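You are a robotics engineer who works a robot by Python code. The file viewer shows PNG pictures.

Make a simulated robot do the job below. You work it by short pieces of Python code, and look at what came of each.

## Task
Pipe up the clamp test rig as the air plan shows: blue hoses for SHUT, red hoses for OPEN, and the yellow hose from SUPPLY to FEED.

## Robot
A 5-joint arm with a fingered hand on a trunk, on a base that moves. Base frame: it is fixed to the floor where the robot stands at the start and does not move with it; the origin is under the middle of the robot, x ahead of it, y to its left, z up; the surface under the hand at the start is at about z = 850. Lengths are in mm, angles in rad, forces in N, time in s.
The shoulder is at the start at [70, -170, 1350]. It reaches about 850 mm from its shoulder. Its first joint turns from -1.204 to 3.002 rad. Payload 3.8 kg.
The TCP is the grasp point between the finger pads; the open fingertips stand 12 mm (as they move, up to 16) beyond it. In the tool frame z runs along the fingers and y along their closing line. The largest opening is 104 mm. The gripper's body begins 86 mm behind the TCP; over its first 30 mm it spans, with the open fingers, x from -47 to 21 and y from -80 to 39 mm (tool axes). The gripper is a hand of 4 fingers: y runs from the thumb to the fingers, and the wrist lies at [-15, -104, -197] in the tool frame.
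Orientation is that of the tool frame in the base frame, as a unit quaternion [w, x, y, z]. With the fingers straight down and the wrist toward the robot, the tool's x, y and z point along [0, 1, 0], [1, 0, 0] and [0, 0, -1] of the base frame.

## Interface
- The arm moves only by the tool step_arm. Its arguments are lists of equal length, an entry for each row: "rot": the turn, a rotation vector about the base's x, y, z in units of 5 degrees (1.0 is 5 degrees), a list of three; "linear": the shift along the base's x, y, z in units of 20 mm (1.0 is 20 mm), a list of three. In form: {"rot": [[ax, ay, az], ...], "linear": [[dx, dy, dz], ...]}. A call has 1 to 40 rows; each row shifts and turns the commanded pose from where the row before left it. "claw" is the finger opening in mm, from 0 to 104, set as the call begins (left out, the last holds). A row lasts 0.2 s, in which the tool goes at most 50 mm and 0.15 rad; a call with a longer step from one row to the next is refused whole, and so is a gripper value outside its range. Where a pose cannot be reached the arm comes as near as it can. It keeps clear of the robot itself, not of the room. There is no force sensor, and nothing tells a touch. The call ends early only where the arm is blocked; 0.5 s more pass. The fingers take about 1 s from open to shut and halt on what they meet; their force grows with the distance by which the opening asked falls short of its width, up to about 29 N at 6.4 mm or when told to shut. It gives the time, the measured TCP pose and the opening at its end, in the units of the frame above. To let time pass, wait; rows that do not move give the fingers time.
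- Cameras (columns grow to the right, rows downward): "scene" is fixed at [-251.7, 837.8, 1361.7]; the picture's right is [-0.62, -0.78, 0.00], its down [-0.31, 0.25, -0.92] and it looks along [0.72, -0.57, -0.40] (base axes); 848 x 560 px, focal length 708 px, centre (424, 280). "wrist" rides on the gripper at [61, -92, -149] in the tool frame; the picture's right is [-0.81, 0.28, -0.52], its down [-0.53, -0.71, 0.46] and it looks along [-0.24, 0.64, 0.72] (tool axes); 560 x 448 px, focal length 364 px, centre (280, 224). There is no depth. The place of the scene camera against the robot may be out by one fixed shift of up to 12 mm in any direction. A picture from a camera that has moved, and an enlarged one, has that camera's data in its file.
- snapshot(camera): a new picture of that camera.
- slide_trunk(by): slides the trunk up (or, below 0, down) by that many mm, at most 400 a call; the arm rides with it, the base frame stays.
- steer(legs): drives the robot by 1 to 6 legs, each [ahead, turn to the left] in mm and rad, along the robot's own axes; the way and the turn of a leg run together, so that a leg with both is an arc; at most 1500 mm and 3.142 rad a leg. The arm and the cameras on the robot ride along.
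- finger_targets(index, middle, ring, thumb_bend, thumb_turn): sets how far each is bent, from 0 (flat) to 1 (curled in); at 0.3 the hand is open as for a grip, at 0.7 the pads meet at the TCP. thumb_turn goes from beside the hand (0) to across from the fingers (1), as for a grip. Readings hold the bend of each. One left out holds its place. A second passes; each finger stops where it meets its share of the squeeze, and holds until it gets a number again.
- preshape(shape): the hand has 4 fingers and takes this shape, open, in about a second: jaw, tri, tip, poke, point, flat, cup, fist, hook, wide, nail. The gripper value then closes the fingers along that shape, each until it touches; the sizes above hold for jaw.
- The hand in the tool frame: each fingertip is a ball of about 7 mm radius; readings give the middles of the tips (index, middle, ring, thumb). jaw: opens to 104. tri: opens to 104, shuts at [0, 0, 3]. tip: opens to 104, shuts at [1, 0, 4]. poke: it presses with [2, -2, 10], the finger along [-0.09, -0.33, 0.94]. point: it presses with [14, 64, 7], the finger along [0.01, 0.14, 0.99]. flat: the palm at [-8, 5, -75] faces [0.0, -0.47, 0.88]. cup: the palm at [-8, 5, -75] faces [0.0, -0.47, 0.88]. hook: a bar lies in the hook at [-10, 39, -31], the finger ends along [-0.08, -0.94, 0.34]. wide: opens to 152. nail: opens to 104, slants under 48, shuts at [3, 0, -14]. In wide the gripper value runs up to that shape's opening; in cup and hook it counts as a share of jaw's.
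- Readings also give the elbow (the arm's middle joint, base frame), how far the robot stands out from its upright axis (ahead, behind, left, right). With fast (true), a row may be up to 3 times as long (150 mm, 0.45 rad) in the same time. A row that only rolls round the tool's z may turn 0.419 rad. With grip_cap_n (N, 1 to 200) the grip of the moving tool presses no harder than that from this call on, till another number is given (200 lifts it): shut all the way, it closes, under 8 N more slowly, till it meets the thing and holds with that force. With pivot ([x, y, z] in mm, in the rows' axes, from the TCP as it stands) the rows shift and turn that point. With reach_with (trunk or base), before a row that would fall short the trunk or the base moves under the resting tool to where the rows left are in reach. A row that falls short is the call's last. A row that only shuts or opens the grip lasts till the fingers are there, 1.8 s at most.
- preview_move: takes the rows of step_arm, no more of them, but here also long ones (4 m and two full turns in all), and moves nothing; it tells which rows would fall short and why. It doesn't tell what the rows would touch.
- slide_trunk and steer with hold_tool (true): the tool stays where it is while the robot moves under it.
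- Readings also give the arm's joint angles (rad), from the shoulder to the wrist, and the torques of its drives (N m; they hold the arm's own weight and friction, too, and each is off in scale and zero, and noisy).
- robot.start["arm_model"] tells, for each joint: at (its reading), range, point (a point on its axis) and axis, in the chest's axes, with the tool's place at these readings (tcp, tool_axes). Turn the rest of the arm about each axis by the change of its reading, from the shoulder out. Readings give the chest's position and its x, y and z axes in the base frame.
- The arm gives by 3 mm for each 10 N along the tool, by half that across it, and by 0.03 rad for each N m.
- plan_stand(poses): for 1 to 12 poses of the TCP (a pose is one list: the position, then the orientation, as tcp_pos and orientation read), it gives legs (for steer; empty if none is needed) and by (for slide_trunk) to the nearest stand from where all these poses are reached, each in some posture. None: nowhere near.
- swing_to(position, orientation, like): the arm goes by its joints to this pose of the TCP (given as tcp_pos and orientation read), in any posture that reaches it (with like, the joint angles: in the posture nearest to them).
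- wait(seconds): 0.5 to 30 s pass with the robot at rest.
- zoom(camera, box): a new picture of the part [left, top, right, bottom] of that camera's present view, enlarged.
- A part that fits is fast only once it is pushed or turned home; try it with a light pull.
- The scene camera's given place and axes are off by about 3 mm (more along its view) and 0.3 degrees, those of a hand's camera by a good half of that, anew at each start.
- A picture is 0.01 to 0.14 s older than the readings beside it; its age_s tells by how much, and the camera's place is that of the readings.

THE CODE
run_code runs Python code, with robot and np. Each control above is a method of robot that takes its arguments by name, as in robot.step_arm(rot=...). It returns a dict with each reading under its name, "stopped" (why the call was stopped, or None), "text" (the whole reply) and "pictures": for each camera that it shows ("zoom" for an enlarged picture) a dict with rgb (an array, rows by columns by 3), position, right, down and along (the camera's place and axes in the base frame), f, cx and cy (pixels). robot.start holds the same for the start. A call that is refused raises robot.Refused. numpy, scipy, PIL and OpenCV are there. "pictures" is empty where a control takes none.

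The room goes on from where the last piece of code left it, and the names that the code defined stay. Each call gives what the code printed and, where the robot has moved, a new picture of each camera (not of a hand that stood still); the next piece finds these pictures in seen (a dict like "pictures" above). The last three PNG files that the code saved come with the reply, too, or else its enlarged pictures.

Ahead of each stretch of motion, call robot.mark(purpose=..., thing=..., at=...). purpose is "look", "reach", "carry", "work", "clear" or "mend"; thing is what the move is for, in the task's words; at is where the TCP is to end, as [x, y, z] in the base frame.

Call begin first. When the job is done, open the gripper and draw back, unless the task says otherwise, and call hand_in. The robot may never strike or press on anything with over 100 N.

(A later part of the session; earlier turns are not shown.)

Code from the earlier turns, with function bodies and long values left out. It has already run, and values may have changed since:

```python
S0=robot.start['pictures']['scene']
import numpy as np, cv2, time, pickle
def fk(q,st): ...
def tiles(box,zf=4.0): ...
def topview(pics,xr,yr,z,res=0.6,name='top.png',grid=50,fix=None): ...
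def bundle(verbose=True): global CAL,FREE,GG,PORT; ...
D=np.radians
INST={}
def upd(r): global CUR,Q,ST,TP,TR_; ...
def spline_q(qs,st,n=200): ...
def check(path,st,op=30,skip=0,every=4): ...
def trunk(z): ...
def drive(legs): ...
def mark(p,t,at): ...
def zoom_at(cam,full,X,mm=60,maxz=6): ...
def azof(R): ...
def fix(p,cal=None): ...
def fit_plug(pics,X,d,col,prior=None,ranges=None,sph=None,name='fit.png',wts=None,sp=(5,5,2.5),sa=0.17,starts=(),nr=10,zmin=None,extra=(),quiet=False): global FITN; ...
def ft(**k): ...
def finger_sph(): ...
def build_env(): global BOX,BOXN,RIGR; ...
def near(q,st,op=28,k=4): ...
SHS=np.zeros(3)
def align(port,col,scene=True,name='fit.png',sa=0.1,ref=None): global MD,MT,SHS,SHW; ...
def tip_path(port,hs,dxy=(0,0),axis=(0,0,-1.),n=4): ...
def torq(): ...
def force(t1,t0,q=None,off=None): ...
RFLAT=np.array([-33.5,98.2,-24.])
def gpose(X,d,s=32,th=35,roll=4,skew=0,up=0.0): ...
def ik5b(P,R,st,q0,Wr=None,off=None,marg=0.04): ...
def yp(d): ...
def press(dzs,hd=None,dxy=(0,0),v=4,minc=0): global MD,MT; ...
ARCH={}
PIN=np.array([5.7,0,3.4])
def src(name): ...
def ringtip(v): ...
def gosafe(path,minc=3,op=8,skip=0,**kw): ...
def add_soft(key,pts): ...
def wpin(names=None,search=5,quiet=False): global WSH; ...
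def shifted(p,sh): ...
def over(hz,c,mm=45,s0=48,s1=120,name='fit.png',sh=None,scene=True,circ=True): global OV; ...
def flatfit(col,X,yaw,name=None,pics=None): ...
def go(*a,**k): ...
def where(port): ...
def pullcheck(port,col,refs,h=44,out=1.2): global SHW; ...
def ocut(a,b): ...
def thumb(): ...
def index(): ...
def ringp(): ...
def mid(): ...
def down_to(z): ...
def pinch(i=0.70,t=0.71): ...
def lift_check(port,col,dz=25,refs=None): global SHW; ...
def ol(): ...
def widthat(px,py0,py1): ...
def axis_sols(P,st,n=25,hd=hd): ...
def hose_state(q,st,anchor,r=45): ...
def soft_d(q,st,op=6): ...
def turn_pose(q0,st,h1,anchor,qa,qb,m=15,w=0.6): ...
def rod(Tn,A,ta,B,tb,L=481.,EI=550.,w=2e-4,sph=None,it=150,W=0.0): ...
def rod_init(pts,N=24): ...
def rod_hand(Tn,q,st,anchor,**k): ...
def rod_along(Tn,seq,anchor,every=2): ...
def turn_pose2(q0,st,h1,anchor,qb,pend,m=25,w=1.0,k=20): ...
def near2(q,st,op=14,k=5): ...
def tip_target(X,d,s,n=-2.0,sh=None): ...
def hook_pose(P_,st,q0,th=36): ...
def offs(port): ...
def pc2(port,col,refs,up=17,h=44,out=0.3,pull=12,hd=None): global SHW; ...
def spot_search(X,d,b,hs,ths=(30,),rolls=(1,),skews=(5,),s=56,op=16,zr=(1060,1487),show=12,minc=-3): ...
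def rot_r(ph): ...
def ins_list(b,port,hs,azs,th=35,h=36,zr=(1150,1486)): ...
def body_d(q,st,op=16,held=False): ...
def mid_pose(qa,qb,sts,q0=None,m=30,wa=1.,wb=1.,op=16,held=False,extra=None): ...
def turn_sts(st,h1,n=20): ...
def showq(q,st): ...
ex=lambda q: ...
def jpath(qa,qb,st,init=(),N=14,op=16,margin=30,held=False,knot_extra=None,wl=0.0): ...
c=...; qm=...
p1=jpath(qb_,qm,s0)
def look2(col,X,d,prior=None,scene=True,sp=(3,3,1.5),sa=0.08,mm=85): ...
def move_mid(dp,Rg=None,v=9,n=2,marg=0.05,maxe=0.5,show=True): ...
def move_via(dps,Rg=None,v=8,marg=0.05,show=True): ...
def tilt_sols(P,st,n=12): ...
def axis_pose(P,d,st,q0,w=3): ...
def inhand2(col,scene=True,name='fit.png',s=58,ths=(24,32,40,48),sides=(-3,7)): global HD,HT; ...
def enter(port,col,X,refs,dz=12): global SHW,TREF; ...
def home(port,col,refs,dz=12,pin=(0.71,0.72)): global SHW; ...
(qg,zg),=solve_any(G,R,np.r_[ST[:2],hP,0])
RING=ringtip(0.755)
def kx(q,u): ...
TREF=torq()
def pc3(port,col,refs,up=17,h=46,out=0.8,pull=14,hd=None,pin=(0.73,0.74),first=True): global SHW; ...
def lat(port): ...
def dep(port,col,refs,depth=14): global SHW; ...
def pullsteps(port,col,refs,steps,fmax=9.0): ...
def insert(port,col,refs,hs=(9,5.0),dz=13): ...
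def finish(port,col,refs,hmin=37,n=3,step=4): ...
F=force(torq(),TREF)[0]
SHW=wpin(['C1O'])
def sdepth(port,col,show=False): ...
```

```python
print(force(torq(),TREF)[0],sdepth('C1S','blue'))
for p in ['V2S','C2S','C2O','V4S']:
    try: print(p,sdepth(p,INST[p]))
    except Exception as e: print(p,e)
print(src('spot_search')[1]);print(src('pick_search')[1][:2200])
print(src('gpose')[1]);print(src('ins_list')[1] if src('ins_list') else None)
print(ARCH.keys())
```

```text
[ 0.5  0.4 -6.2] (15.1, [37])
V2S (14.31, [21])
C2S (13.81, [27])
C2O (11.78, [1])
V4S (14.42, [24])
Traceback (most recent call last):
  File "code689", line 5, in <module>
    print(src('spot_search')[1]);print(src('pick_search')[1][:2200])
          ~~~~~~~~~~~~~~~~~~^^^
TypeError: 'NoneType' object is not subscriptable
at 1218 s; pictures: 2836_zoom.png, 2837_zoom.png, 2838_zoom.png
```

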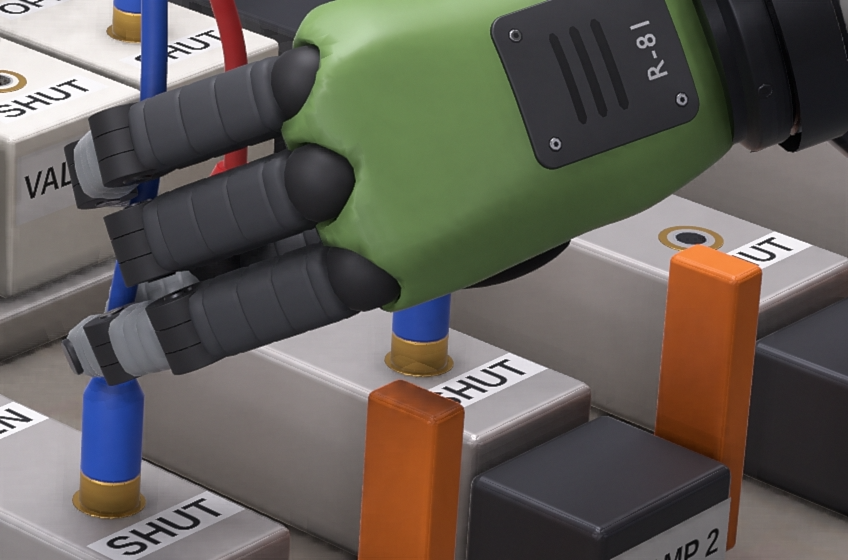

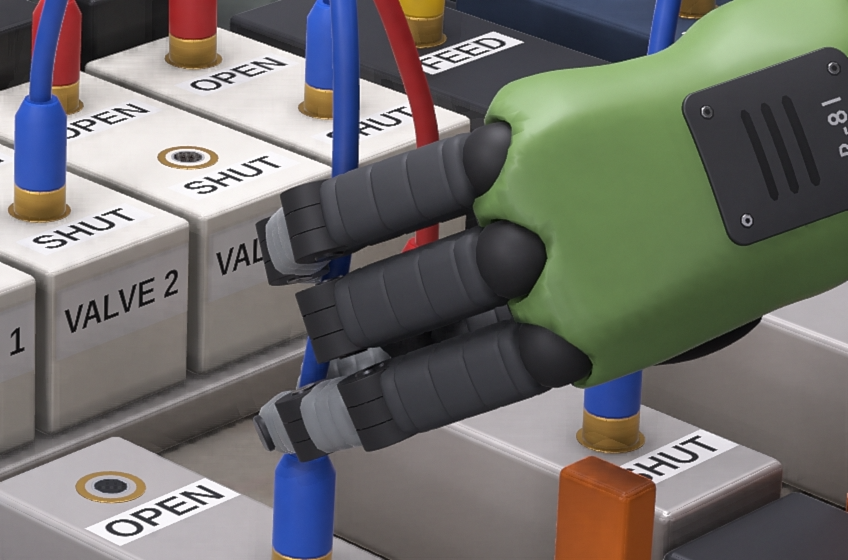

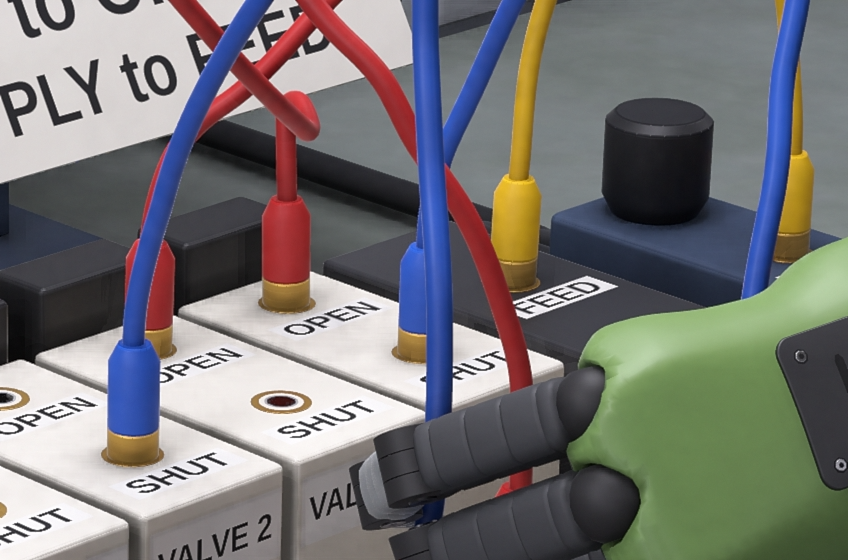

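```python
import inspect
INST['C1S']='blue';build_env()
add_soft('d',[PORT['V2S']+[0,0,36],PORT['V2S']+[-4,2,110],(520,182,1105),(470,200,1150),(415,220,1110),PORT['C1S']+[4,-2,130],PORT['C1S']+[0,0,36]])
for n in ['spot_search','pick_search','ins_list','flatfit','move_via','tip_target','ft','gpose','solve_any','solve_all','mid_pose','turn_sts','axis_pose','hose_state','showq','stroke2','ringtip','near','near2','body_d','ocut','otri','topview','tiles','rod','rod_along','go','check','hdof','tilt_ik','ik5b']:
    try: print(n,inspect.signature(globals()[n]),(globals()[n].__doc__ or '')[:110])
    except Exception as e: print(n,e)
for nm,X,yw in [('Q2',(485,663,858),55),('Q1',(521,629,858),48),('Pa',(498,468,858),-72),('Pb',(483,455,858),-72)]:
    try: print(nm,flatfit('red',np.array(X,float),yw))
    except Exception as e: print(nm,e)
topview(tiles([80,320,500,530],4.0),(220,760),(280,760),855,0.5,'top.png',fix=fix)
```

```text
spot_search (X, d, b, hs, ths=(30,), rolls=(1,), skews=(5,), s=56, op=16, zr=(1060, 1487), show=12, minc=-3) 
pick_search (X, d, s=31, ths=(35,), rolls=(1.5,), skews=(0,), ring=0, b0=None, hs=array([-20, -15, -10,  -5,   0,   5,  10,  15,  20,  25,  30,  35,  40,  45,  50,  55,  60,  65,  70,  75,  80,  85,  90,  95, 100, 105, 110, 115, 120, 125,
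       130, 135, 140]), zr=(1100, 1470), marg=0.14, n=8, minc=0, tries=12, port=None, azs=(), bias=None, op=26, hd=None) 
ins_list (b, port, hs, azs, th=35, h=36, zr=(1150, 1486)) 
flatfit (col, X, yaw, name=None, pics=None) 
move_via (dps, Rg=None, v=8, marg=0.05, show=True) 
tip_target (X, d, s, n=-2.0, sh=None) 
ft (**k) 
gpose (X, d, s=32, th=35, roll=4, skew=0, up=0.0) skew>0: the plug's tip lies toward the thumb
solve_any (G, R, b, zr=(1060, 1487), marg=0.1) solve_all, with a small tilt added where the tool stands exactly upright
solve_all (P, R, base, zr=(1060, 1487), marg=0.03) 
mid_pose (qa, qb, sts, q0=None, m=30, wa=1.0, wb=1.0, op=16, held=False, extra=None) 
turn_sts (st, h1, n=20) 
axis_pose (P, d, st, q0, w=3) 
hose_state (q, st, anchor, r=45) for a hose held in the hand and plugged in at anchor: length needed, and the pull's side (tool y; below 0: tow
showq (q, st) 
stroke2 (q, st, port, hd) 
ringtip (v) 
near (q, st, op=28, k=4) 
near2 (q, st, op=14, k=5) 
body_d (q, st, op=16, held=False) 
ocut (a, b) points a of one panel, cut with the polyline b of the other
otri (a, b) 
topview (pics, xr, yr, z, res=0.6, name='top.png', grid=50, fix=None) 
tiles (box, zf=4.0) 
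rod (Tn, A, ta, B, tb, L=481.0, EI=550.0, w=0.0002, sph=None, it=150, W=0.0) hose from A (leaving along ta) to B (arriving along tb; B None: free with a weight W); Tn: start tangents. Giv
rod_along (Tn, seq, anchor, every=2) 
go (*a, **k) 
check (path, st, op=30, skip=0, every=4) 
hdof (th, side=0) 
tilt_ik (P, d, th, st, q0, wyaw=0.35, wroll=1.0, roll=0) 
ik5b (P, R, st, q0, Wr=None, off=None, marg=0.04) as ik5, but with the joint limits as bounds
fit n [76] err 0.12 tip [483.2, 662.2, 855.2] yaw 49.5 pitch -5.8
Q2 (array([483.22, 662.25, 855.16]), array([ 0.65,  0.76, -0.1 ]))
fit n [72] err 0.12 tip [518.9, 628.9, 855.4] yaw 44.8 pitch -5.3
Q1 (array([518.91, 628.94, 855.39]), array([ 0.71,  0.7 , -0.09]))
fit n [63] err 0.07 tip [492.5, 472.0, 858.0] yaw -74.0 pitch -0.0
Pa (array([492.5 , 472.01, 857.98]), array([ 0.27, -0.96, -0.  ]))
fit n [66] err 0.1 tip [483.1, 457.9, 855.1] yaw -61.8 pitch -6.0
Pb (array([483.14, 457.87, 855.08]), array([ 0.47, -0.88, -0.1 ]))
at 1218 s; pictures: top.png
```

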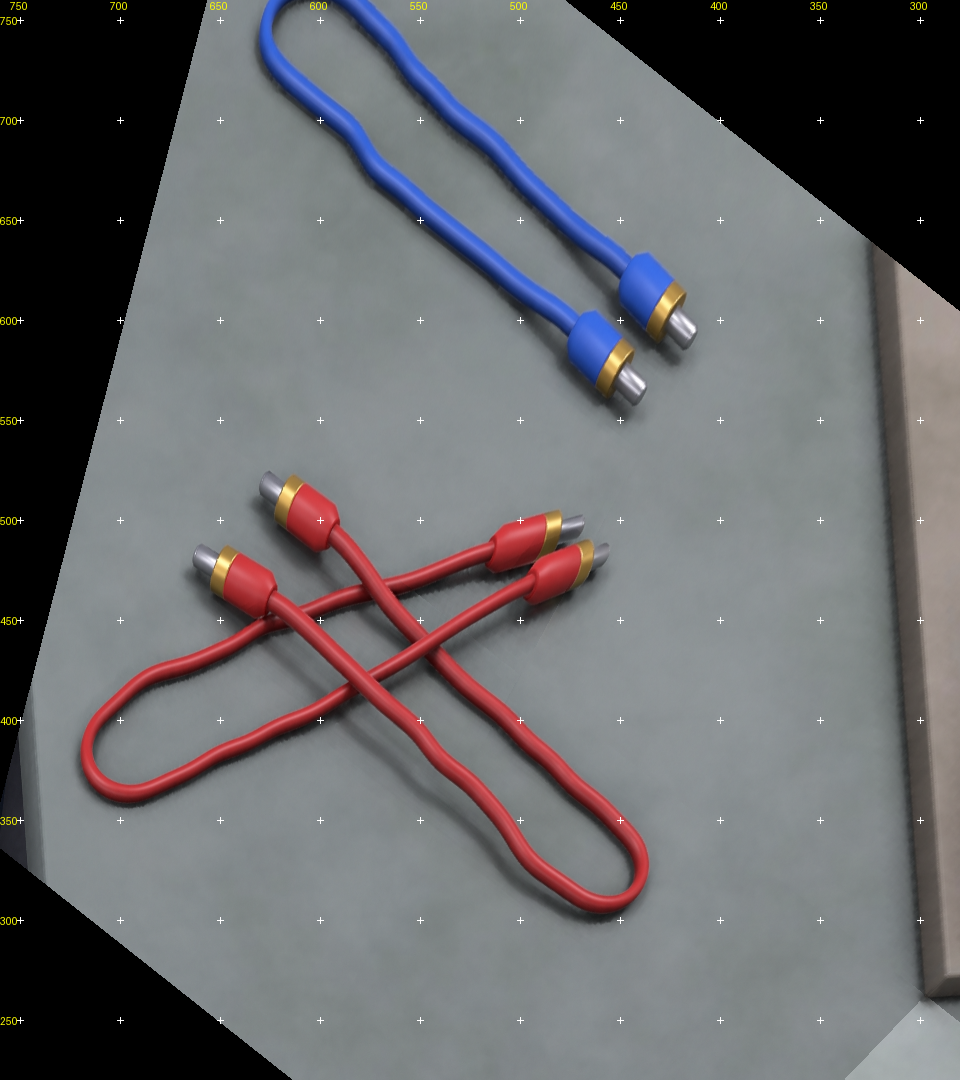

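```python
XQ,dQ=flatfit('red',np.array((483.2,662.2,855.2)),49.5)
b=ST[:3].copy()
L=spot_search(XQ,dQ,b,np.arange(1.0,1.75,0.08),ths=(30,34),rolls=(-3,1,5),skews=(0,5,10),s=65,show=16)
print(L[0] if L else None)
ins_list(np.r_[b[:2],1.06],'V2O',[0.95,1.06,1.15,1.25,1.35],[-110,-100,-90,-80,-70],th=32)
```

```text
fit n [76] err 0.11 tip [483.2, 662.3, 855.2] yaw 49.6 pitch -5.7
1.4 (30, -3, 0, 1299) [-0.36, 0.74, 2.09, -1.82, 2.5] (1.8, 'rtip', 'table')
1.4 (30, -3, 5, 1289) [-0.3, 0.72, 2.09, -1.93, 2.52] (1.9, 'rtip', 'table')
1.4 (34, -3, 0, 1273) [-0.4, 0.8, 2.17, -1.85, 2.58] (-0.5, 'rtip', 'table')
1.48 (30, -3, 0, 1345) [-0.46, 0.74, 1.97, -1.68, 2.63] (1.8, 'rtip', 'table')
1.48 (30, -3, 5, 1342) [-0.41, 0.72, 1.96, -1.77, 2.65] (1.9, 'rtip', 'table')
1.48 (30, -3, 10, 1339) [-0.36, 0.69, 1.93, -1.85, 2.67] (2.0, 'rtip', 'table')
1.48 (30, 1, 0, 1308) [-0.45, 0.79, 2.07, -1.83, 2.61] (1.5, 'rtip', 'table')
1.48 (30, 1, 5, 1301) [-0.4, 0.77, 2.06, -1.92, 2.62] (1.4, 'rtip', 'table')
1.48 (34, -3, 0, 1316) [-0.51, 0.81, 2.07, -1.72, 2.72] (-0.5, 'rtip', 'table')
1.48 (34, -3, 5, 1312) [-0.45, 0.77, 2.06, -1.81, 2.73] (-0.4, 'rtip', 'table')
1.48 (34, -3, 10, 1308) [-0.4, 0.74, 2.04, -1.9, 2.75] (-0.4, 'rtip', 'table')
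1.48 (34, 1, 0, 1282) [-0.5, 0.85, 2.15, -1.86, 2.7] (-0.9, 'rtip', 'table')
1.56 (30, -3, 0, 1383) [-0.53, 0.73, 1.86, -1.56, 2.73] (1.8, 'rtip', 'table')
1.56 (30, -3, 5, 1386) [-0.48, 0.7, 1.82, -1.63, 2.75] (1.9, 'rtip', 'table')
1.56 (30, -3, 10, 1389) [-0.42, 0.67, 1.78, -1.69, 2.77] (2.0, 'rtip', 'table')
1.56 (30, 1, 0, 1349) [-0.54, 0.78, 1.95, -1.7, 2.72] (1.5, 'rtip', 'table')
(np.float64(1.4000000000000004), 30, -3, 0, 1299, array([-0.36,  0.74,  2.09, -1.82,  2.5 ]), (1.8, 'rtip', 'table', 'self', 172, 'ua'))
0.95 -110 1335 [-0.1, 1.0, 1.4, -1.9, 0.7] [('idip', 'sol2', 20)] {'d': [(-32, 'fa')]}
0.95 -100 1352 [-0.3, 1.0, 1.5, -1.8, 0.8] [('idip', 'sol2', 20)] {'d': [(-17, 'fa'), (-5, 'fa')]}
0.95 -90 1361 [-0.4, 1.1, 1.6, -1.6, 0.8] [('tip_', 'plugV2S', 19)] {'d': [(-23, 'fa')]}
0.95 -80 1364 [-0.6, 1.2, 1.7, -1.5, 0.9] [('tip_', 'plugV2S', 15)] {'d': [(-8, 'fa'), (-3, 'fa')]}
0.95 -70 1362 [-0.8, 1.4, 1.8, -1.4, 1.1] [('tip_', 'plugV2S', 12)] {'d': [(-19, 'fa')]}
1.06 -110 1417 [-0.2, 0.9, 1.2, -1.7, 0.9] [('idip', 'sol2', 20)] {}
1.06 -100 1419 [-0.3, 1.0, 1.3, -1.6, 0.9] [('idip', 'sol2', 20)] {}
1.06 -90 1415 [-0.5, 1.0, 1.5, -1.5, 1.0] [('tip_', 'plugV2S', 19)] {'d': [(1, 'fa')]}
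1.06 -80 1405 [-0.7, 1.1, 1.6, -1.4, 1.1] [('tip_', 'plugV2S', 15)] {}
1.06 -70 1391 [-1.0, 1.3, 1.7, -1.3, 1.3] [('tip_', 'plugV2S', 12)] {'d': [(-8, 'fa')]}
1.15 -110 1465 [-0.2, 0.9, 0.9, -1.5, 1.0] [('idip', 'sol2', 20)] {}
1.15 -100 1461 [-0.4, 0.9, 1.1, -1.5, 1.0] [('idip', 'sol2', 20)] {}
1.15 -90 1450 [-0.6, 1.0, 1.3, -1.4, 1.0] [('tip_', 'plugV2S', 19)] {}
1.15 -80 1431 [-0.8, 1.1, 1.5, -1.4, 1.2] [('tip_', 'plugV2S', 15)] {}
1.25 -90 1482 [-0.6, 0.9, 1.2, -1.3, 1.1] [('tip_', 'plugV2S', 19)] {}
1.25 -80 1455 [-0.8, 1.0, 1.4, -1.3, 1.3] [('tip_', 'plugV2S', 15)] {}
1.35 -80 1474 [-0.9, 1.0, 1.3, -1.2, 1.3] [('tip_', 'plugV2S', 15)] {}
at 1218 s; pictures: 2849_zoom.png
```

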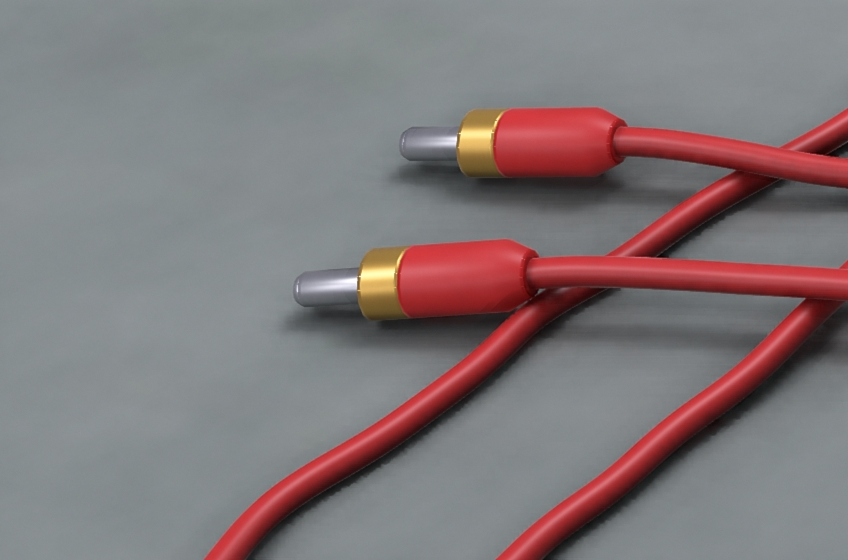

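```python
print(src('mid_pose')[1] if src('mid_pose') else '', src('turn_sts')[1] if src('turn_sts') else '')
print(RING, src('check')[1], src('showq')[1] if src('showq') else '')
print(src('body_spheres')[1])
print(src('mark')[1] if src('mark') else '')
for s_ in ['ft']:
    import dis
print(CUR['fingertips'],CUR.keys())
```

```text
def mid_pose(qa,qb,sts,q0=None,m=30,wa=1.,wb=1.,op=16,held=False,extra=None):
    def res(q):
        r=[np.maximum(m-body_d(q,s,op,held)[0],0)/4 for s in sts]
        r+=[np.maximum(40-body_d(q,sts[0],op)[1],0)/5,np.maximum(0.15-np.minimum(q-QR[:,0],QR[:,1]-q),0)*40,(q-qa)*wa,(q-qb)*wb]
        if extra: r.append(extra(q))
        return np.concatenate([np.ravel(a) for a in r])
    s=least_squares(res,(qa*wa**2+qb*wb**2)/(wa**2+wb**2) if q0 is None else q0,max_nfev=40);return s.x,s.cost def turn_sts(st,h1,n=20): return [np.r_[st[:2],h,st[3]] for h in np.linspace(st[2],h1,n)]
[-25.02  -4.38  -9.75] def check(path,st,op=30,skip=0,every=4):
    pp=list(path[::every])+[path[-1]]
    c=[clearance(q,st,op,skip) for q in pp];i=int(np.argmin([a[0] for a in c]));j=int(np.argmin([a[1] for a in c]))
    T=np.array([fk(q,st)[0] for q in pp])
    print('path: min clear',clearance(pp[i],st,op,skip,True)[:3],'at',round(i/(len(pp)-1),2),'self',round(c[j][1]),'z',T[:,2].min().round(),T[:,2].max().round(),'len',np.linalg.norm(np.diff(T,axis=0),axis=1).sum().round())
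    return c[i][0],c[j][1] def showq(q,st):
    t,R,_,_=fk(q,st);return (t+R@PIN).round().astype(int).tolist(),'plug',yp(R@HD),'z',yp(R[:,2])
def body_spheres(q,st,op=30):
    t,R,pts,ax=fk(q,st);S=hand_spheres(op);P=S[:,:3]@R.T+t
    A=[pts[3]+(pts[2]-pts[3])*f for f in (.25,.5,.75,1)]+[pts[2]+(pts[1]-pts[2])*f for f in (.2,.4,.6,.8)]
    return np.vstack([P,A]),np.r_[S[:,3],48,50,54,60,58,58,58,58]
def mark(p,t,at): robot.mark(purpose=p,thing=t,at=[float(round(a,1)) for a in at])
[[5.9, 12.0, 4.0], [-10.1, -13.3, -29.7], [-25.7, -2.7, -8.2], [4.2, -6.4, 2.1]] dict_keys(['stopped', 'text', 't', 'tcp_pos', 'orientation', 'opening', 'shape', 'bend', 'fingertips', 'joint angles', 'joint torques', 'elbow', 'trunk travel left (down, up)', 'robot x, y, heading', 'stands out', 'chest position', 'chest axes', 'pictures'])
at 1218 s; pictures: none, as the robot has not moved
```

```python
def back_q(dist,up,q=None,st=None,side=0):
    q=Q if q is None else q;st=ST if st is None else st
    t,R,_,_=fk(q,st);a=D(azof(R));o=np.array([np.cos(a),np.sin(a),0]);l=np.array([-o[1],o[0],0]);qs=[q]
    for f in (0.33,0.66,1):
        qs.append(ik5b(t+R@PIN-o*dist*f+l*side*f+[0,0,up*f],R,st,qs[-1],None,PIN,0.05)[0])
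    return qs
RING=np.array(ringtip(0.55));print(RING)
qs=back_q(45,14);print([showq(q,ST) for q in qs[-1:]],near(qs[-1],ST,24,3))
H1=1.52;bb=np.r_[ST[:2],H1]
L=spot_search(XQ,dQ,bb,[H1],ths=(30,),rolls=(-3,-1),skews=(5,10),s=65,show=16)
zP=L[0][4];qg=L[0][5];stP=np.r_[bb,zP]
sts=turn_sts(ST,H1,12)+[np.r_[bb,z] for z in np.linspace(ST[3],zP+60,3)]
qm,c=mid_pose(qs[-1],qg,sts,m=45,wa=1.0,wb=1.0,op=24);print(qm.round(2),c,showq(qm,ST),showq(qm,sts[-1]))
p1=jpath(qs[-1],qm,ST,op=24,margin=40);check(p1,ST,24);print([showq(q,ST)[0] for q in p1[::25]]);print(near2(qm,ST,24))
```

```text
[-29.83  20.85   0.5 ]
[([334, 217, 965], 'plug', (71, -88), 'z', (28, -30))] [('ttip', 'lever1', 6.4), ('tip_', 'lever1', 12.4), ('rtip', 'arch', 21.9)]
Traceback (most recent call last):
  File "code693", line 11, in <module>
    zP=L[0][4];qg=L[0][5];stP=np.r_[bb,zP]
       ~^^^
IndexError: list index out of range
at 1218 s; pictures: none, as the robot has not moved
```

```python
print(RFLAT,[(v,np.round(ringtip(v),0).tolist()) for v in (0,0.1,0.2,0.3,0.45,0.55,0.65,0.75,0.86)])
print(src('hand_spheres')[1])
G,Rg=gpose(XQ,dQ,s=65,th=30,roll=-3,skew=5)[:2];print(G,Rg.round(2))
for v in (0,0.1,0.2,0.3,0.45,0.55,0.65,0.75,0.86):
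    p=G+Rg@(np.array(ringtip(v))-PIN);r=p-XQ;print(v,'z',p[2].round(1),'s',(-r@dQ).round(),'right',(r@[0.76,-0.65,0]).round())
```

```text
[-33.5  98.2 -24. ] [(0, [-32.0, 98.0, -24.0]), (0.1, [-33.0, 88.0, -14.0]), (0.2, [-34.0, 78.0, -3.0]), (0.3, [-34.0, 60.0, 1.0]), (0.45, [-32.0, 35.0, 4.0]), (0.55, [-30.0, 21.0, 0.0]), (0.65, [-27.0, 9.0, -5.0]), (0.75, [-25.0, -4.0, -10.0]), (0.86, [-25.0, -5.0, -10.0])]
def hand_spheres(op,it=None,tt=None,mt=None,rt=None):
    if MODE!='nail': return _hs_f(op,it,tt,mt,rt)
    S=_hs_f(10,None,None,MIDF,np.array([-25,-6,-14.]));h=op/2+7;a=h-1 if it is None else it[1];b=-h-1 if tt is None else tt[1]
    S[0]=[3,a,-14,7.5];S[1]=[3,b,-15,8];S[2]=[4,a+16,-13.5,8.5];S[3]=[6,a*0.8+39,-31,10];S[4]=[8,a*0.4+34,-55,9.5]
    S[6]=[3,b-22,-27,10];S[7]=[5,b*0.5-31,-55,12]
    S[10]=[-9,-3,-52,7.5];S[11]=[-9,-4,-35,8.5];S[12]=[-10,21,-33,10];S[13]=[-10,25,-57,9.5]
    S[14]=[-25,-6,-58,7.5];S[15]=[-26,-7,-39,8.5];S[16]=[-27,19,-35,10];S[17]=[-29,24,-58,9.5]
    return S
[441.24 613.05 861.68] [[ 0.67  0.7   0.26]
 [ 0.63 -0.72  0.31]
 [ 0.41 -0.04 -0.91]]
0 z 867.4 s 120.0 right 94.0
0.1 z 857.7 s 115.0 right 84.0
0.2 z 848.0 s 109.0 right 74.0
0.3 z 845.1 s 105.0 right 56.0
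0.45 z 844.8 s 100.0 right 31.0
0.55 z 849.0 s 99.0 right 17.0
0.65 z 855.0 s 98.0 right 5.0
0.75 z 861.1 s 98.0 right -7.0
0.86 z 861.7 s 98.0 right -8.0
at 1218 s; pictures: none, as the robot has not moved
```

```python
RING=np.array(RFLAT)
L=spot_search(XQ,dQ,bb,[1.46,1.54,1.62],ths=(27,30),rolls=(-6,-3,0,3),skews=(0,8,16),s=65,show=0)
Pa=np.array([492.5,472,858.])-np.outer(np.linspace(0,48,9),[0.27,-0.96,0]);Pb=np.array([483.1,457.9,855.1])-np.outer(np.linspace(0,48,9),[0.47,-0.88,-0.1]);PP=np.vstack([Pa,Pb])
for r in L:
    st=np.r_[bb[:2],r[0],r[4]];t,R,_,_=fk(r[5],st);p=t+R@RFLAT
    print(round(r[0],2),r[1:5],r[5].round(2).tolist(),r[6][:3],'ring z',p[2].round(),'to P plugs',(np.linalg.norm(PP-p,axis=1).min()-14).round())
```

```text
1.46 (27, -6, 0, 1387) [-0.4, 0.66, 1.83, -1.57, 2.54] (3.3, 'rtip', 'table') ring z 862.0 to P plugs -8.0
1.46 (27, -6, 8, 1386) [-0.32, 0.62, 1.79, -1.69, 2.59] (5.4, 'rtip', 'table') ring z 865.0 to P plugs -1.0
1.46 (27, -6, 16, 1387) [-0.25, 0.59, 1.74, -1.78, 2.64] (7.5, 'rtip', 'table') ring z 867.0 to P plugs -4.0
1.46 (27, -3, 0, 1356) [-0.4, 0.7, 1.92, -1.69, 2.53] (8.4, 'rtip', 'table') ring z 868.0 to P plugs -3.0
1.46 (27, -3, 8, 1350) [-0.33, 0.67, 1.9, -1.82, 2.58] (10.1, 'rtip', 'table') ring z 870.0 to P plugs 2.0
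1.46 (27, -3, 16, 1346) [-0.25, 0.63, 1.86, -1.93, 2.63] (11.8, 'rtip', 'table') ring z 871.0 to P plugs -1.0
1.46 (27, 0, 0, 1324) [-0.4, 0.74, 2.01, -1.81, 2.52] (13.5, 'rtip', 'table') ring z 873.0 to P plugs 1.0
1.46 (27, 3, 0, 1293) [-0.38, 0.78, 2.08, -1.93, 2.5] (18.6, 'rtip', 'table') ring z 878.0 to P plugs 7.0
1.46 (30, -6, 0, 1364) [-0.44, 0.71, 1.92, -1.6, 2.61] (0.8, 'rtip', 'table') ring z 861.0 to P plugs -9.0
1.46 (30, -6, 8, 1361) [-0.36, 0.66, 1.89, -1.73, 2.65] (2.9, 'rtip', 'table') ring z 862.0 to P plugs -2.0
1.46 (30, -6, 16, 1359) [-0.28, 0.63, 1.84, -1.84, 2.69] (5.1, 'rtip', 'table') ring z 864.0 to P plugs -6.0
1.46 (30, -3, 0, 1334) [-0.44, 0.74, 2.0, -1.72, 2.6] (5.9, 'rtip', 'table') ring z 865.0 to P plugs -6.0
1.46 (30, -3, 8, 1327) [-0.36, 0.7, 1.98, -1.86, 2.63] (7.7, 'rtip', 'table') ring z 867.0 to P plugs 0.0
1.46 (30, 0, 0, 1305) [-0.43, 0.78, 2.07, -1.83, 2.58] (11.1, 'rtip', 'table') ring z 870.0 to P plugs -1.0
1.46 (30, 3, 0, 1276) [-0.41, 0.82, 2.14, -1.94, 2.56] (16.2, 'rtip', 'table') ring z 875.0 to P plugs 4.0
1.54 (27, -6, 0, 1426) [-0.45, 0.65, 1.7, -1.44, 2.63] (3.3, 'rtip', 'table') ring z 862.0 to P plugs -8.0
1.54 (27, -6, 8, 1435) [-0.37, 0.61, 1.63, -1.53, 2.68] (5.4, 'rtip', 'table') ring z 865.0 to P plugs -1.0
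1.54 (27, -6, 16, 1445) [-0.29, 0.56, 1.54, -1.6, 2.73] (7.5, 'rtip', 'table') ring z 867.0 to P plugs -4.0
1.54 (27, -3, 0, 1397) [-0.47, 0.69, 1.8, -1.56, 2.63] (8.4, 'rtip', 'table') ring z 868.0 to P plugs -3.0
1.54 (27, -3, 8, 1401) [-0.39, 0.65, 1.74, -1.66, 2.68] (10.1, 'rtip', 'table') ring z 869.0 to P plugs 1.0
1.54 (27, -3, 16, 1408) [-0.31, 0.6, 1.66, -1.74, 2.73] (11.8, 'rtip', 'table') ring z 871.0 to P plugs -1.0
1.54 (27, 0, 0, 1369) [-0.48, 0.73, 1.88, -1.67, 2.63] (13.5, 'rtip', 'table') ring z 873.0 to P plugs 2.0
1.54 (27, 0, 8, 1369) [-0.4, 0.68, 1.84, -1.78, 2.67] (14.8, 'rtip', 'table') ring z 874.0 to P plugs 5.0
1.54 (27, 0, 16, 1372) [-0.32, 0.65, 1.77, -1.87, 2.72] (16.0, 'rtip', 'table') ring z 876.0 to P plugs 3.0
1.54 (27, 3, 0, 1341) [-0.48, 0.76, 1.96, -1.78, 2.62] (18.6, 'rtip', 'table') ring z 878.0 to P plugs 6.0
1.54 (27, 3, 8, 1338) [-0.4, 0.72, 1.92, -1.9, 2.66] (18.4, 'tip_', 'table') ring z 879.0 to P plugs 10.0
1.54 (30, -6, 0, 1400) [-0.51, 0.7, 1.8, -1.48, 2.71] (0.8, 'rtip', 'table') ring z 860.0 to P plugs -10.0
1.54 (30, -6, 8, 1407) [-0.42, 0.65, 1.74, -1.58, 2.74] (2.9, 'rtip', 'table') ring z 862.0 to P plugs -2.0
1.54 (30, -6, 16, 1416) [-0.33, 0.6, 1.66, -1.66, 2.79] (5.1, 'rtip', 'table') ring z 864.0 to P plugs -6.0
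1.54 (30, -3, 0, 1374) [-0.52, 0.74, 1.89, -1.59, 2.71] (5.9, 'rtip', 'table') ring z 866.0 to P plugs -5.0
1.54 (30, -3, 8, 1377) [-0.43, 0.69, 1.84, -1.7, 2.74] (7.7, 'rtip', 'table') ring z 868.0 to P plugs 1.0
1.54 (30, -3, 16, 1381) [-0.35, 0.64, 1.77, -1.79, 2.78] (9.3, 'rtip', 'table') ring z 869.0 to P plugs -3.0
1.54 (30, 0, 0, 1348) [-0.52, 0.77, 1.96, -1.7, 2.7] (11.1, 'rtip', 'table') ring z 871.0 to P plugs -0.0
1.54 (30, 0, 8, 1347) [-0.43, 0.72, 1.92, -1.82, 2.73] (12.4, 'rtip', 'table') ring z 872.0 to P plugs 4.0
1.54 (30, 0, 16, 1347) [-0.35, 0.68, 1.87, -1.92, 2.77] (13.6, 'rtip', 'table') ring z 873.0 to P plugs 1.0
1.54 (30, 3, 0, 1322) [-0.52, 0.81, 2.03, -1.8, 2.69] (16.2, 'rtip', 'table') ring z 875.0 to P plugs 4.0
1.54 (30, 3, 8, 1317) [-0.43, 0.76, 2.0, -1.93, 2.71] (17.1, 'rtip', 'table') ring z 877.0 to P plugs 7.0
1.62 (27, -6, 0, 1461) [-0.49, 0.64, 1.57, -1.32, 2.71] (3.3, 'rtip', 'table') ring z 863.0 to P plugs -7.0
1.62 (27, -6, 8, 1477) [-0.39, 0.58, 1.46, -1.39, 2.75] (5.4, 'rtip', 'table') ring z 865.0 to P plugs -1.0
1.62 (27, -3, 0, 1433) [-0.51, 0.67, 1.67, -1.44, 2.72] (8.4, 'rtip', 'table') ring z 868.0 to P plugs -3.0
1.62 (27, -3, 8, 1446) [-0.42, 0.62, 1.58, -1.51, 2.76] (10.1, 'rtip', 'table') ring z 870.0 to P plugs 2.0
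1.62 (27, -3, 16, 1460) [-0.33, 0.57, 1.47, -1.56, 2.8] (11.8, 'rtip', 'table') ring z 871.0 to P plugs -1.0
1.62 (27, 0, 0, 1407) [-0.53, 0.71, 1.76, -1.55, 2.72] (13.5, 'rtip', 'table') ring z 873.0 to P plugs 2.0
1.62 (27, 0, 8, 1416) [-0.44, 0.66, 1.68, -1.63, 2.76] (14.8, 'rtip', 'table') ring z 875.0 to P plugs 5.0
1.62 (27, 0, 16, 1427) [-0.35, 0.61, 1.59, -1.7, 2.8] (16.0, 'rtip', 'table') ring z 876.0 to P plugs 3.0
1.62 (27, 3, 0, 1382) [-0.54, 0.74, 1.83, -1.66, 2.71] (18.6, 'rtip', 'table') ring z 878.0 to P plugs 7.0
1.62 (27, 3, 8, 1387) [-0.46, 0.69, 1.77, -1.75, 2.75] (18.4, 'tip_', 'table') ring z 879.0 to P plugs 10.0
1.62 (27, 3, 16, 1394) [-0.37, 0.65, 1.69, -1.82, 2.8] (18.0, 'tip_', 'table') ring z 880.0 to P plugs 7.0
1.62 (30, -6, 0, 1432) [-0.56, 0.69, 1.69, -1.38, 2.8] (0.8, 'rtip', 'table') ring z 860.0 to P plugs -10.0
1.62 (30, -6, 8, 1448) [-0.46, 0.63, 1.59, -1.45, 2.82] (2.9, 'rtip', 'table') ring z 863.0 to P plugs -2.0
1.62 (30, -6, 16, 1465) [-0.35, 0.57, 1.47, -1.5, 2.86] (5.1, 'rtip', 'table') ring z 865.0 to P plugs -6.0
1.62 (30, -3, 0, 1407) [-0.57, 0.72, 1.77, -1.48, 2.8] (5.9, 'rtip', 'table') ring z 865.0 to P plugs -6.0
1.62 (30, -3, 8, 1419) [-0.48, 0.66, 1.69, -1.57, 2.83] (7.7, 'rtip', 'table') ring z 867.0 to P plugs 0.0
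1.62 (30, -3, 16, 1432) [-0.38, 0.61, 1.59, -1.63, 2.86] (9.3, 'rtip', 'table') ring z 869.0 to P plugs -3.0
1.62 (30, 0, 0, 1384) [-0.59, 0.76, 1.85, -1.59, 2.8] (11.1, 'rtip', 'table') ring z 871.0 to P plugs -0.0
1.62 (30, 0, 8, 1391) [-0.49, 0.7, 1.78, -1.68, 2.82] (12.4, 'rtip', 'table') ring z 872.0 to P plugs 3.0
1.62 (30, 0, 16, 1400) [-0.4, 0.65, 1.7, -1.75, 2.86] (13.6, 'rtip', 'table') ring z 873.0 to P plugs 1.0
1.62 (30, 3, 0, 1360) [-0.59, 0.79, 1.92, -1.69, 2.79] (16.2, 'rtip', 'table') ring z 875.0 to P plugs 4.0
1.62 (30, 3, 8, 1364) [-0.5, 0.73, 1.86, -1.79, 2.81] (17.1, 'rtip', 'table') ring z 877.0 to P plugs 7.0
1.62 (30, 3, 16, 1369) [-0.41, 0.69, 1.79, -1.87, 2.85] (17.6, 'tip_', 'table') ring z 877.0 to P plugs 5.0
at 1218 s; pictures: none, as the robot has not moved
```

```python
RING=np.array(ringtip(0.55));qs=back_q(45,26);print(near(qs[-1],ST,16,3))
RING=np.array(RFLAT)
H1=1.54;bb=np.r_[ST[:2],H1]
L=spot_search(XQ,dQ,bb,[H1],ths=(30,),rolls=(0,),skews=(6,),s=65,show=3)
zP=L[0][4];qg=L[0][5];stP=np.r_[bb,zP]
sts=turn_sts(ST,H1,12)+[np.r_[bb,z] for z in np.linspace(ST[3],zP,4)]
qm,c=mid_pose(qs[-1],qg,sts,m=45,wa=1.0,wb=1.0,op=16);print(qm.round(2),c,showq(qm,ST),showq(qm,sts[-1]))
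RING=np.array(ringtip(0.55))
p1=jpath(qs[-1],qm,ST,op=16,margin=40);check(p1,ST,16);print([showq(q,ST)[0] for q in p1[::25]]);print(near2(qm,ST,16));print(min(near2(q,ST,16,1)[0][-1] for q in p1[::10]))
```

```text
[('ttip', 'lever1', 17.0), ('tip_', 'lever1', 21.8), ('rtip', 'arch', 23.5)]
1.54 (30, 0, 6, 1347) [-0.46, 0.74, 1.93, -1.79, 2.72] (12.1, 'rtip', 'table')
[-0.29  0.44  2.12 -0.98  0.15] 6.131169902434938 ([460, 384, 1030], 'plug', (130, -51), 'z', (-17, -69)) ([241, 799, 907], 'plug', (-176, -51), 'z', (37, -69))
path: min clear (17.0, 'ttip', 'lever1') at 0.0 self 122 z 984.0 1035.0 len 240.0
[[334, 217, 977], [327, 254, 994], [333, 288, 1000], [353, 312, 1002], [376, 331, 1005], [399, 346, 1010], [421, 359, 1016], [442, 372, 1022]]
[]
Traceback (most recent call last):
  File "code696", line 9, in <module>
    p1=jpath(qs[-1],qm,ST,op=16,margin=40);check(p1,ST,16);print([showq(q,ST)[0] for q in p1[::25]]);print(near2(qm,ST,16));print(min(near2(q,ST,16,1)[0][-1] for q in p1[::10]))
                                                                                                                                  ~~~^^^^^^^^^^^^^^^^^^^^^^^^^^^^^^^^^^^^^^^^^^^
  File "code696", line 9, in <genexpr>
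    p1=jpath(qs[-1],qm,ST,op=16,margin=40);check(p1,ST,16);print([showq(q,ST)[0] for q in p1[::25]]);print(near2(qm,ST,16));print(min(near2(q,ST,16,1)[0][-1] for q in p1[::10]))
                                                                                                                                      ~~~~~~~~~~~~~~~~^^^
IndexError: list index out of range
at 1218 s; pictures: none, as the robot has not moved
```

```python
RING=np.array(ringtip(0.55));qs=back_q(72,42,side=6)
sts=turn_sts(ST,H1,24);cs=[near(qs[-1],s,16,1)[0] for s in sts];cm=min(cs,key=lambda a:a[2]);print(cm,showq(qs[-1],ST),showq(qs[-1],sts[-1]))
pb=spline_q(qs,ST);print([near(q,ST,16,1)[0] for q in pb[::40]])
if cm[2]>18:
    mark('clear','blue hose at CLAMP 1 SHUT',fk(qs[-1],ST)[0])
    ft(index=0.635,thumb_bend=0.65,thumb_turn=0.965,ring=0.55)
    qs=back_q(72,42,side=6);go(spline_q(qs,ST),v=16,quiet=True)
    mark('reach','red hose plug on the left table',G+[0,0,30])
    drive([[0,H1-ST[2]]])
```

```text
('wrist', 'arch', -27.8) ([306, 213, 993], 'plug', (76, -82), 'z', (37, -26)) ([286, 575, 993], 'plug', (130, -82), 'z', (90, -26))
[('itip', 'arch', 2.0), ('rtip', 'arch', 2.3), ('rtip', 'arch', 10.3), ('ttip', 'lever1', 16.7), ('ttip', 'lever1', 22.7)]
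at 1218 s; pictures: none, as the robot has not moved
```

```python
qs=back_q(45,26)
sts=turn_sts(ST,H1,12)
for wb in (0.3,0.6):
    qm,c=mid_pose(qs[-1],qg,sts,m=35,wa=1.0,wb=wb,op=16);print(qm.round(2),round(c,1),showq(qm,ST),showq(qm,sts[-1]),min([near(qm,s,16,1)[0] for s in turn_sts(ST,H1,24)],key=lambda a:a[2]))
    p1=jpath(qs[-1],qm,ST,op=16,margin=35);check(p1,ST,16);print([showq(q,ST)[0] for q in p1[::33]],min([near(q,ST,16,1)[0] for q in p1[::10]],key=lambda a:a[2]))
    if wb==0.3: qm3,p13=qm,p1
```

```text
[-0.98  0.83  1.81  0.48 -0.74] 0.9 ([325, 260, 983], 'plug', (-53, -82), 'z', (26, -31)) ([260, 617, 983], 'plug', (1, -82), 'z', (79, -31)) ('wrist', 'arch', 33.5)
path: min clear (17.0, 'ttip', 'lever1') at 0.0 self 187 z 984.0 994.0 len 48.0
[[334, 217, 977], [333, 225, 981], [332, 233, 984], [330, 240, 986], [328, 247, 987], [327, 254, 985], [325, 260, 983]] ('ttip', 'lever1', 17.0)
[-0.97  0.85  1.97 -0.01  0.6 ] 2.6 ([296, 272, 958], 'plug', (147, -32), 'z', (59, -75)) ([233, 601, 958], 'plug', (-160, -32), 'z', (113, -75)) ('rmcp', 'arch', 35.0)
path: min clear (17.0, 'ttip', 'lever1') at 0.0 self 188 z 961.0 998.0 len 91.0
[[334, 217, 977], [319, 229, 989], [309, 241, 993], [303, 252, 990], [297, 263, 982], [293, 270, 968], [296, 272, 958]] ('ttip', 'lever1', 17.0)
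at 1218 s; pictures: none, as the robot has not moved
```

```python
mark('clear','blue hose at CLAMP 1 SHUT',fk(qm3,ST)[0])
ft(index=0.635,thumb_bend=0.65,thumb_turn=0.965,ring=0.55)
qs=back_q(45,26);path=spline_q(qs+[p13[len(p13)//2],qm3],ST);gosafe(path,minc=-6,op=16,v=22,quiet=True)
mark('reach','red hose plug on the left table',G+[0,0,30])
drive([[0,H1-ST[2]]])
RING=np.array(RFLAT)
L=spot_search(XQ,dQ,ST[:3],[ST[2]],ths=(30,),rolls=(0,),skews=(6,),s=65,show=3)
zP=L[0][4];qg=L[0][5]
p2=jpath(Q,qg,ST,op=16,margin=50);check(p2,ST,16);print([showq(q,ST)[0] for q in p2[::25]])
```

```text
{'index': 0.635, 'thumb_bend': 0.65, 'thumb_turn': 0.965, 'ring': 0.55} t 1218.7 fingers op 15.8 bend [0.63, 0.86, 0.55, 0.65, 0.99] [[5.3, 17.1, 3.7], [-9.2, -14.3, -30.7], [-28.1, 26.6, 0.6], [4.0, -15.4, 3.0]] 
path: min clear (2.9, 'rtip', 'arch') at 0.1 self 171 z 961.0 996.0 len 103.0
t 1223.7 stopped None tcp [258.6, 616.4, 990.5] op 16.4 st [-64.1, 373.9, 1.538, 1473.6] q [-0.98, 0.83, 1.8, 0.48, -0.74] model-meas [0.3, -0.8, 1.4] 0.07
1.54 (30, 0, 6, 1348) [-0.45, 0.74, 1.92, -1.78, 2.72] (12.1, 'rtip', 'table')
path: min clear (98.0, 'itip', 'table') at 0.4 self 171 z 961.0 992.0 len 196.0
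[[259, 616, 985], [276, 624, 968], [298, 627, 959], [321, 628, 957], [346, 628, 958], [370, 626, 961], [395, 624, 967], [420, 620, 975]]
at 1224 s; pictures: scene, wrist
```

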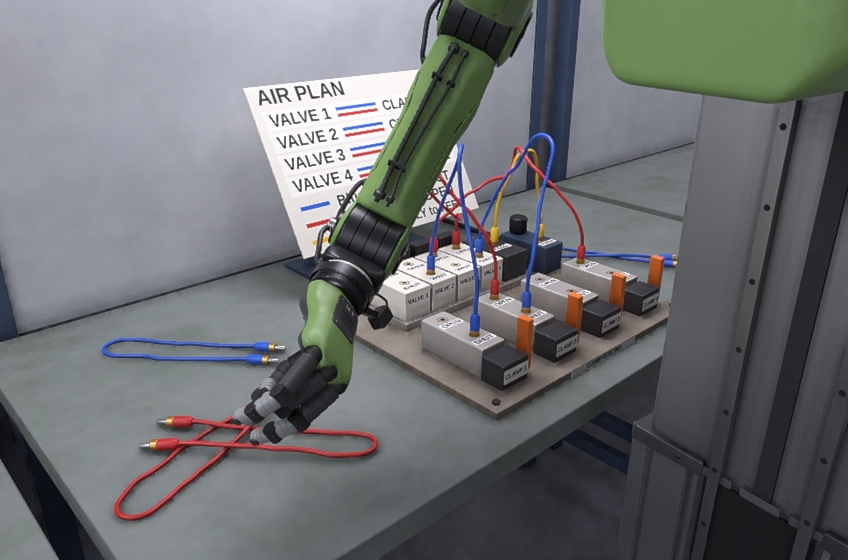

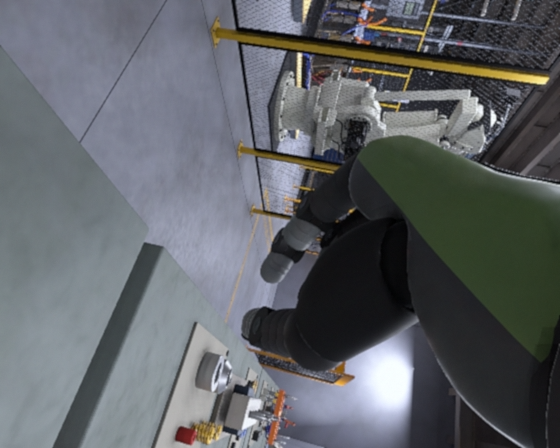

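```python
ft(ring=0.0)
gosafe(p2,op=16,v=90,quiet=True)
trunk(zP+20)
SHW=np.zeros(3)
def flatprior(X,d): return [((X-d*19)[2]-858)/0.5]
X,d=look2('red',XQ,dQ,prior=flatprior)
print(X.round(1),yp(d),'target',tip_target(X,d,65,-3,SHW))
r=over(None,X-d*55,mm=60,sh=SHW)
```

```text
{'ring': 0.0} t 1225.0 fingers op 16.6 bend [0.63, 0.86, 0.13, 0.65, 0.99] [[5.3, 17.1, 3.7], [-9.2, -14.3, -30.7], [-30.9, 83.1, -13.3], [4.0, -15.4, 3.0]] 
path: min clear (98.0, 'itip', 'table') at 0.4 self 171 z 961.0 992.0 len 196.0
t 1238.3 stopped None tcp [437.7, 609.4, 881.6] op 16.6 st [-63.7, 374.8, 1.537, 1366.8] q [-0.45, 0.74, 1.93, -1.79, 2.71] model-meas [-1.0, 0.2, 1.0] 0.14
fit n [68, 41] err 0.15 tip [484.7, 663.0, 854.5] yaw 49.2 pitch -6.2
  theta 30.4 side -5.6 {'i': [69.0, 17.2, 18.7], 'm': [95.7, -17.0, 41.0], 'r': [124.2, 92.3, 23.1], 't': [67.3, -15.3, 18.6]} op 16.6
[484.7 663.  854.5] (49, -6) target [ -0.17   1.2  -21.89]
at 1238 s; pictures: scene, wrist, fit.png
```

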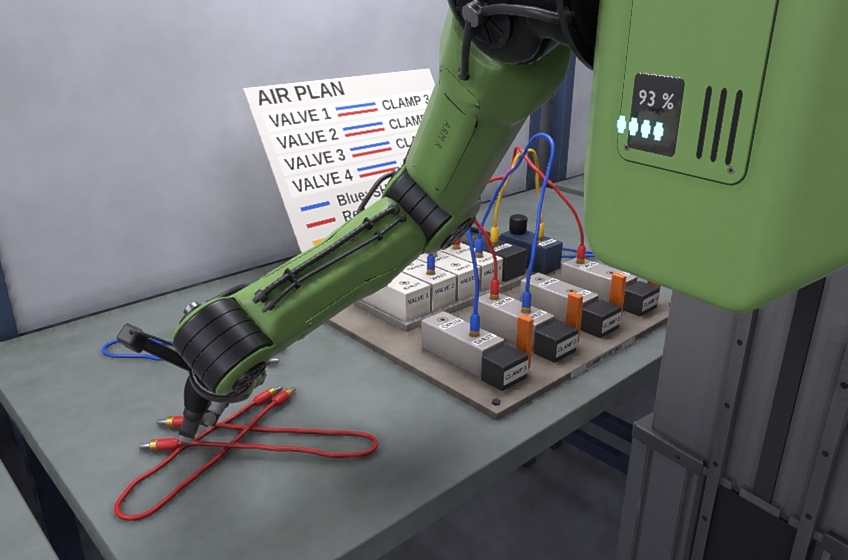

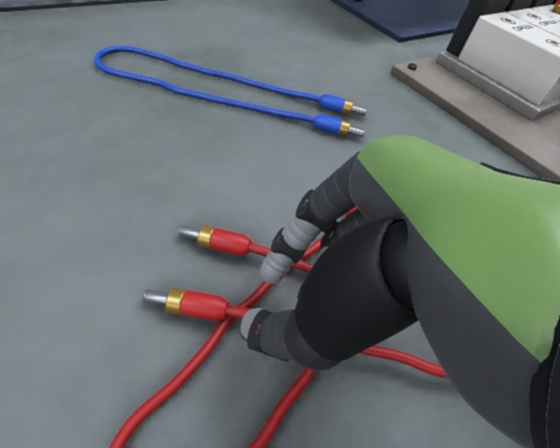

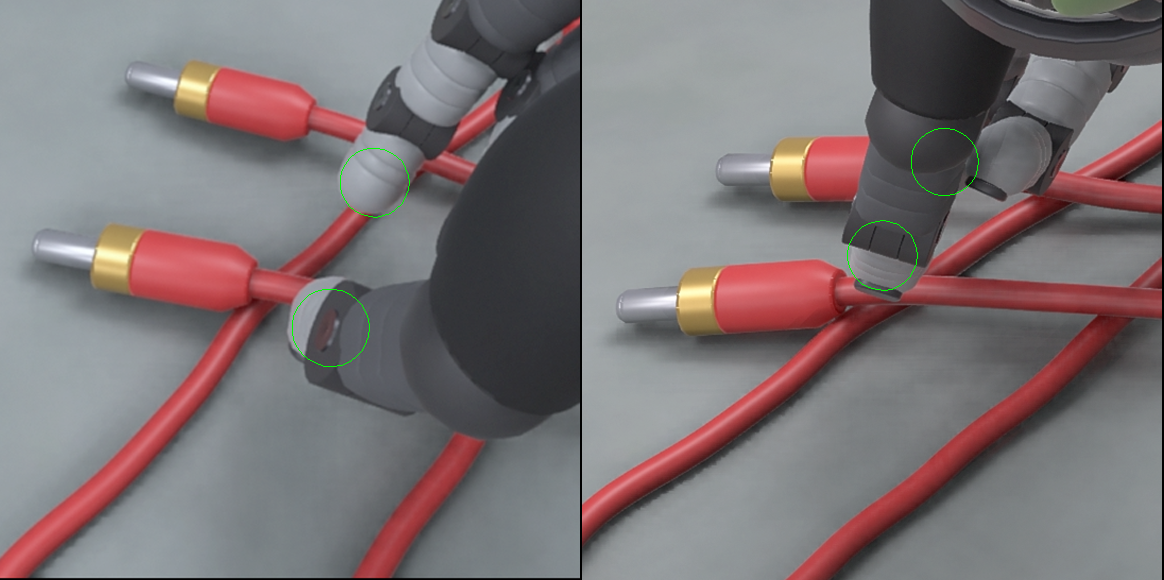

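```python
X0,d0=X.copy(),d.copy();TREF=torq()
mark('reach','red hose behind its plug',X-d*65)
dps=[tip_target(X,d,73,6,SHW),tip_target(X,d,72,-2.5,SHW),tip_target(X,d,65,-3,SHW)];print(np.round(dps,1))
move_via(dps,v=10)
print(force(torq(),TREF)[0])
X,d=look2('red',X0,d0,prior=flatprior)
r=over(None,X-d*55,mm=50,sh=SHW)
```

```text
[[ -4.7  -4.1 -12.1]
 [ -4.7  -4.  -20.6]
 [ -0.2   1.2 -21.9]]
err [-0.2 -1.9  0.2] [-0.43  0.7   1.86 -1.72  2.69] [('itip', 'table', 1.5), ('ttip', 'table', 1.7)]
[ 0.5 -0.8  1.6]
fit n [33, 75] err 0.12 tip [483.5, 663.6, 855.6] yaw 49.2 pitch -6.3
  theta 29.7 side -5.7 {'i': [65.9, 15.1, -4.2], 'm': [93.7, -18.7, 18.9], 'r': [122.7, 90.6, 1.3], 't': [65.5, -15.4, -1.9]} op 15.4
at 1240 s; pictures: scene, wrist, fit.png
```

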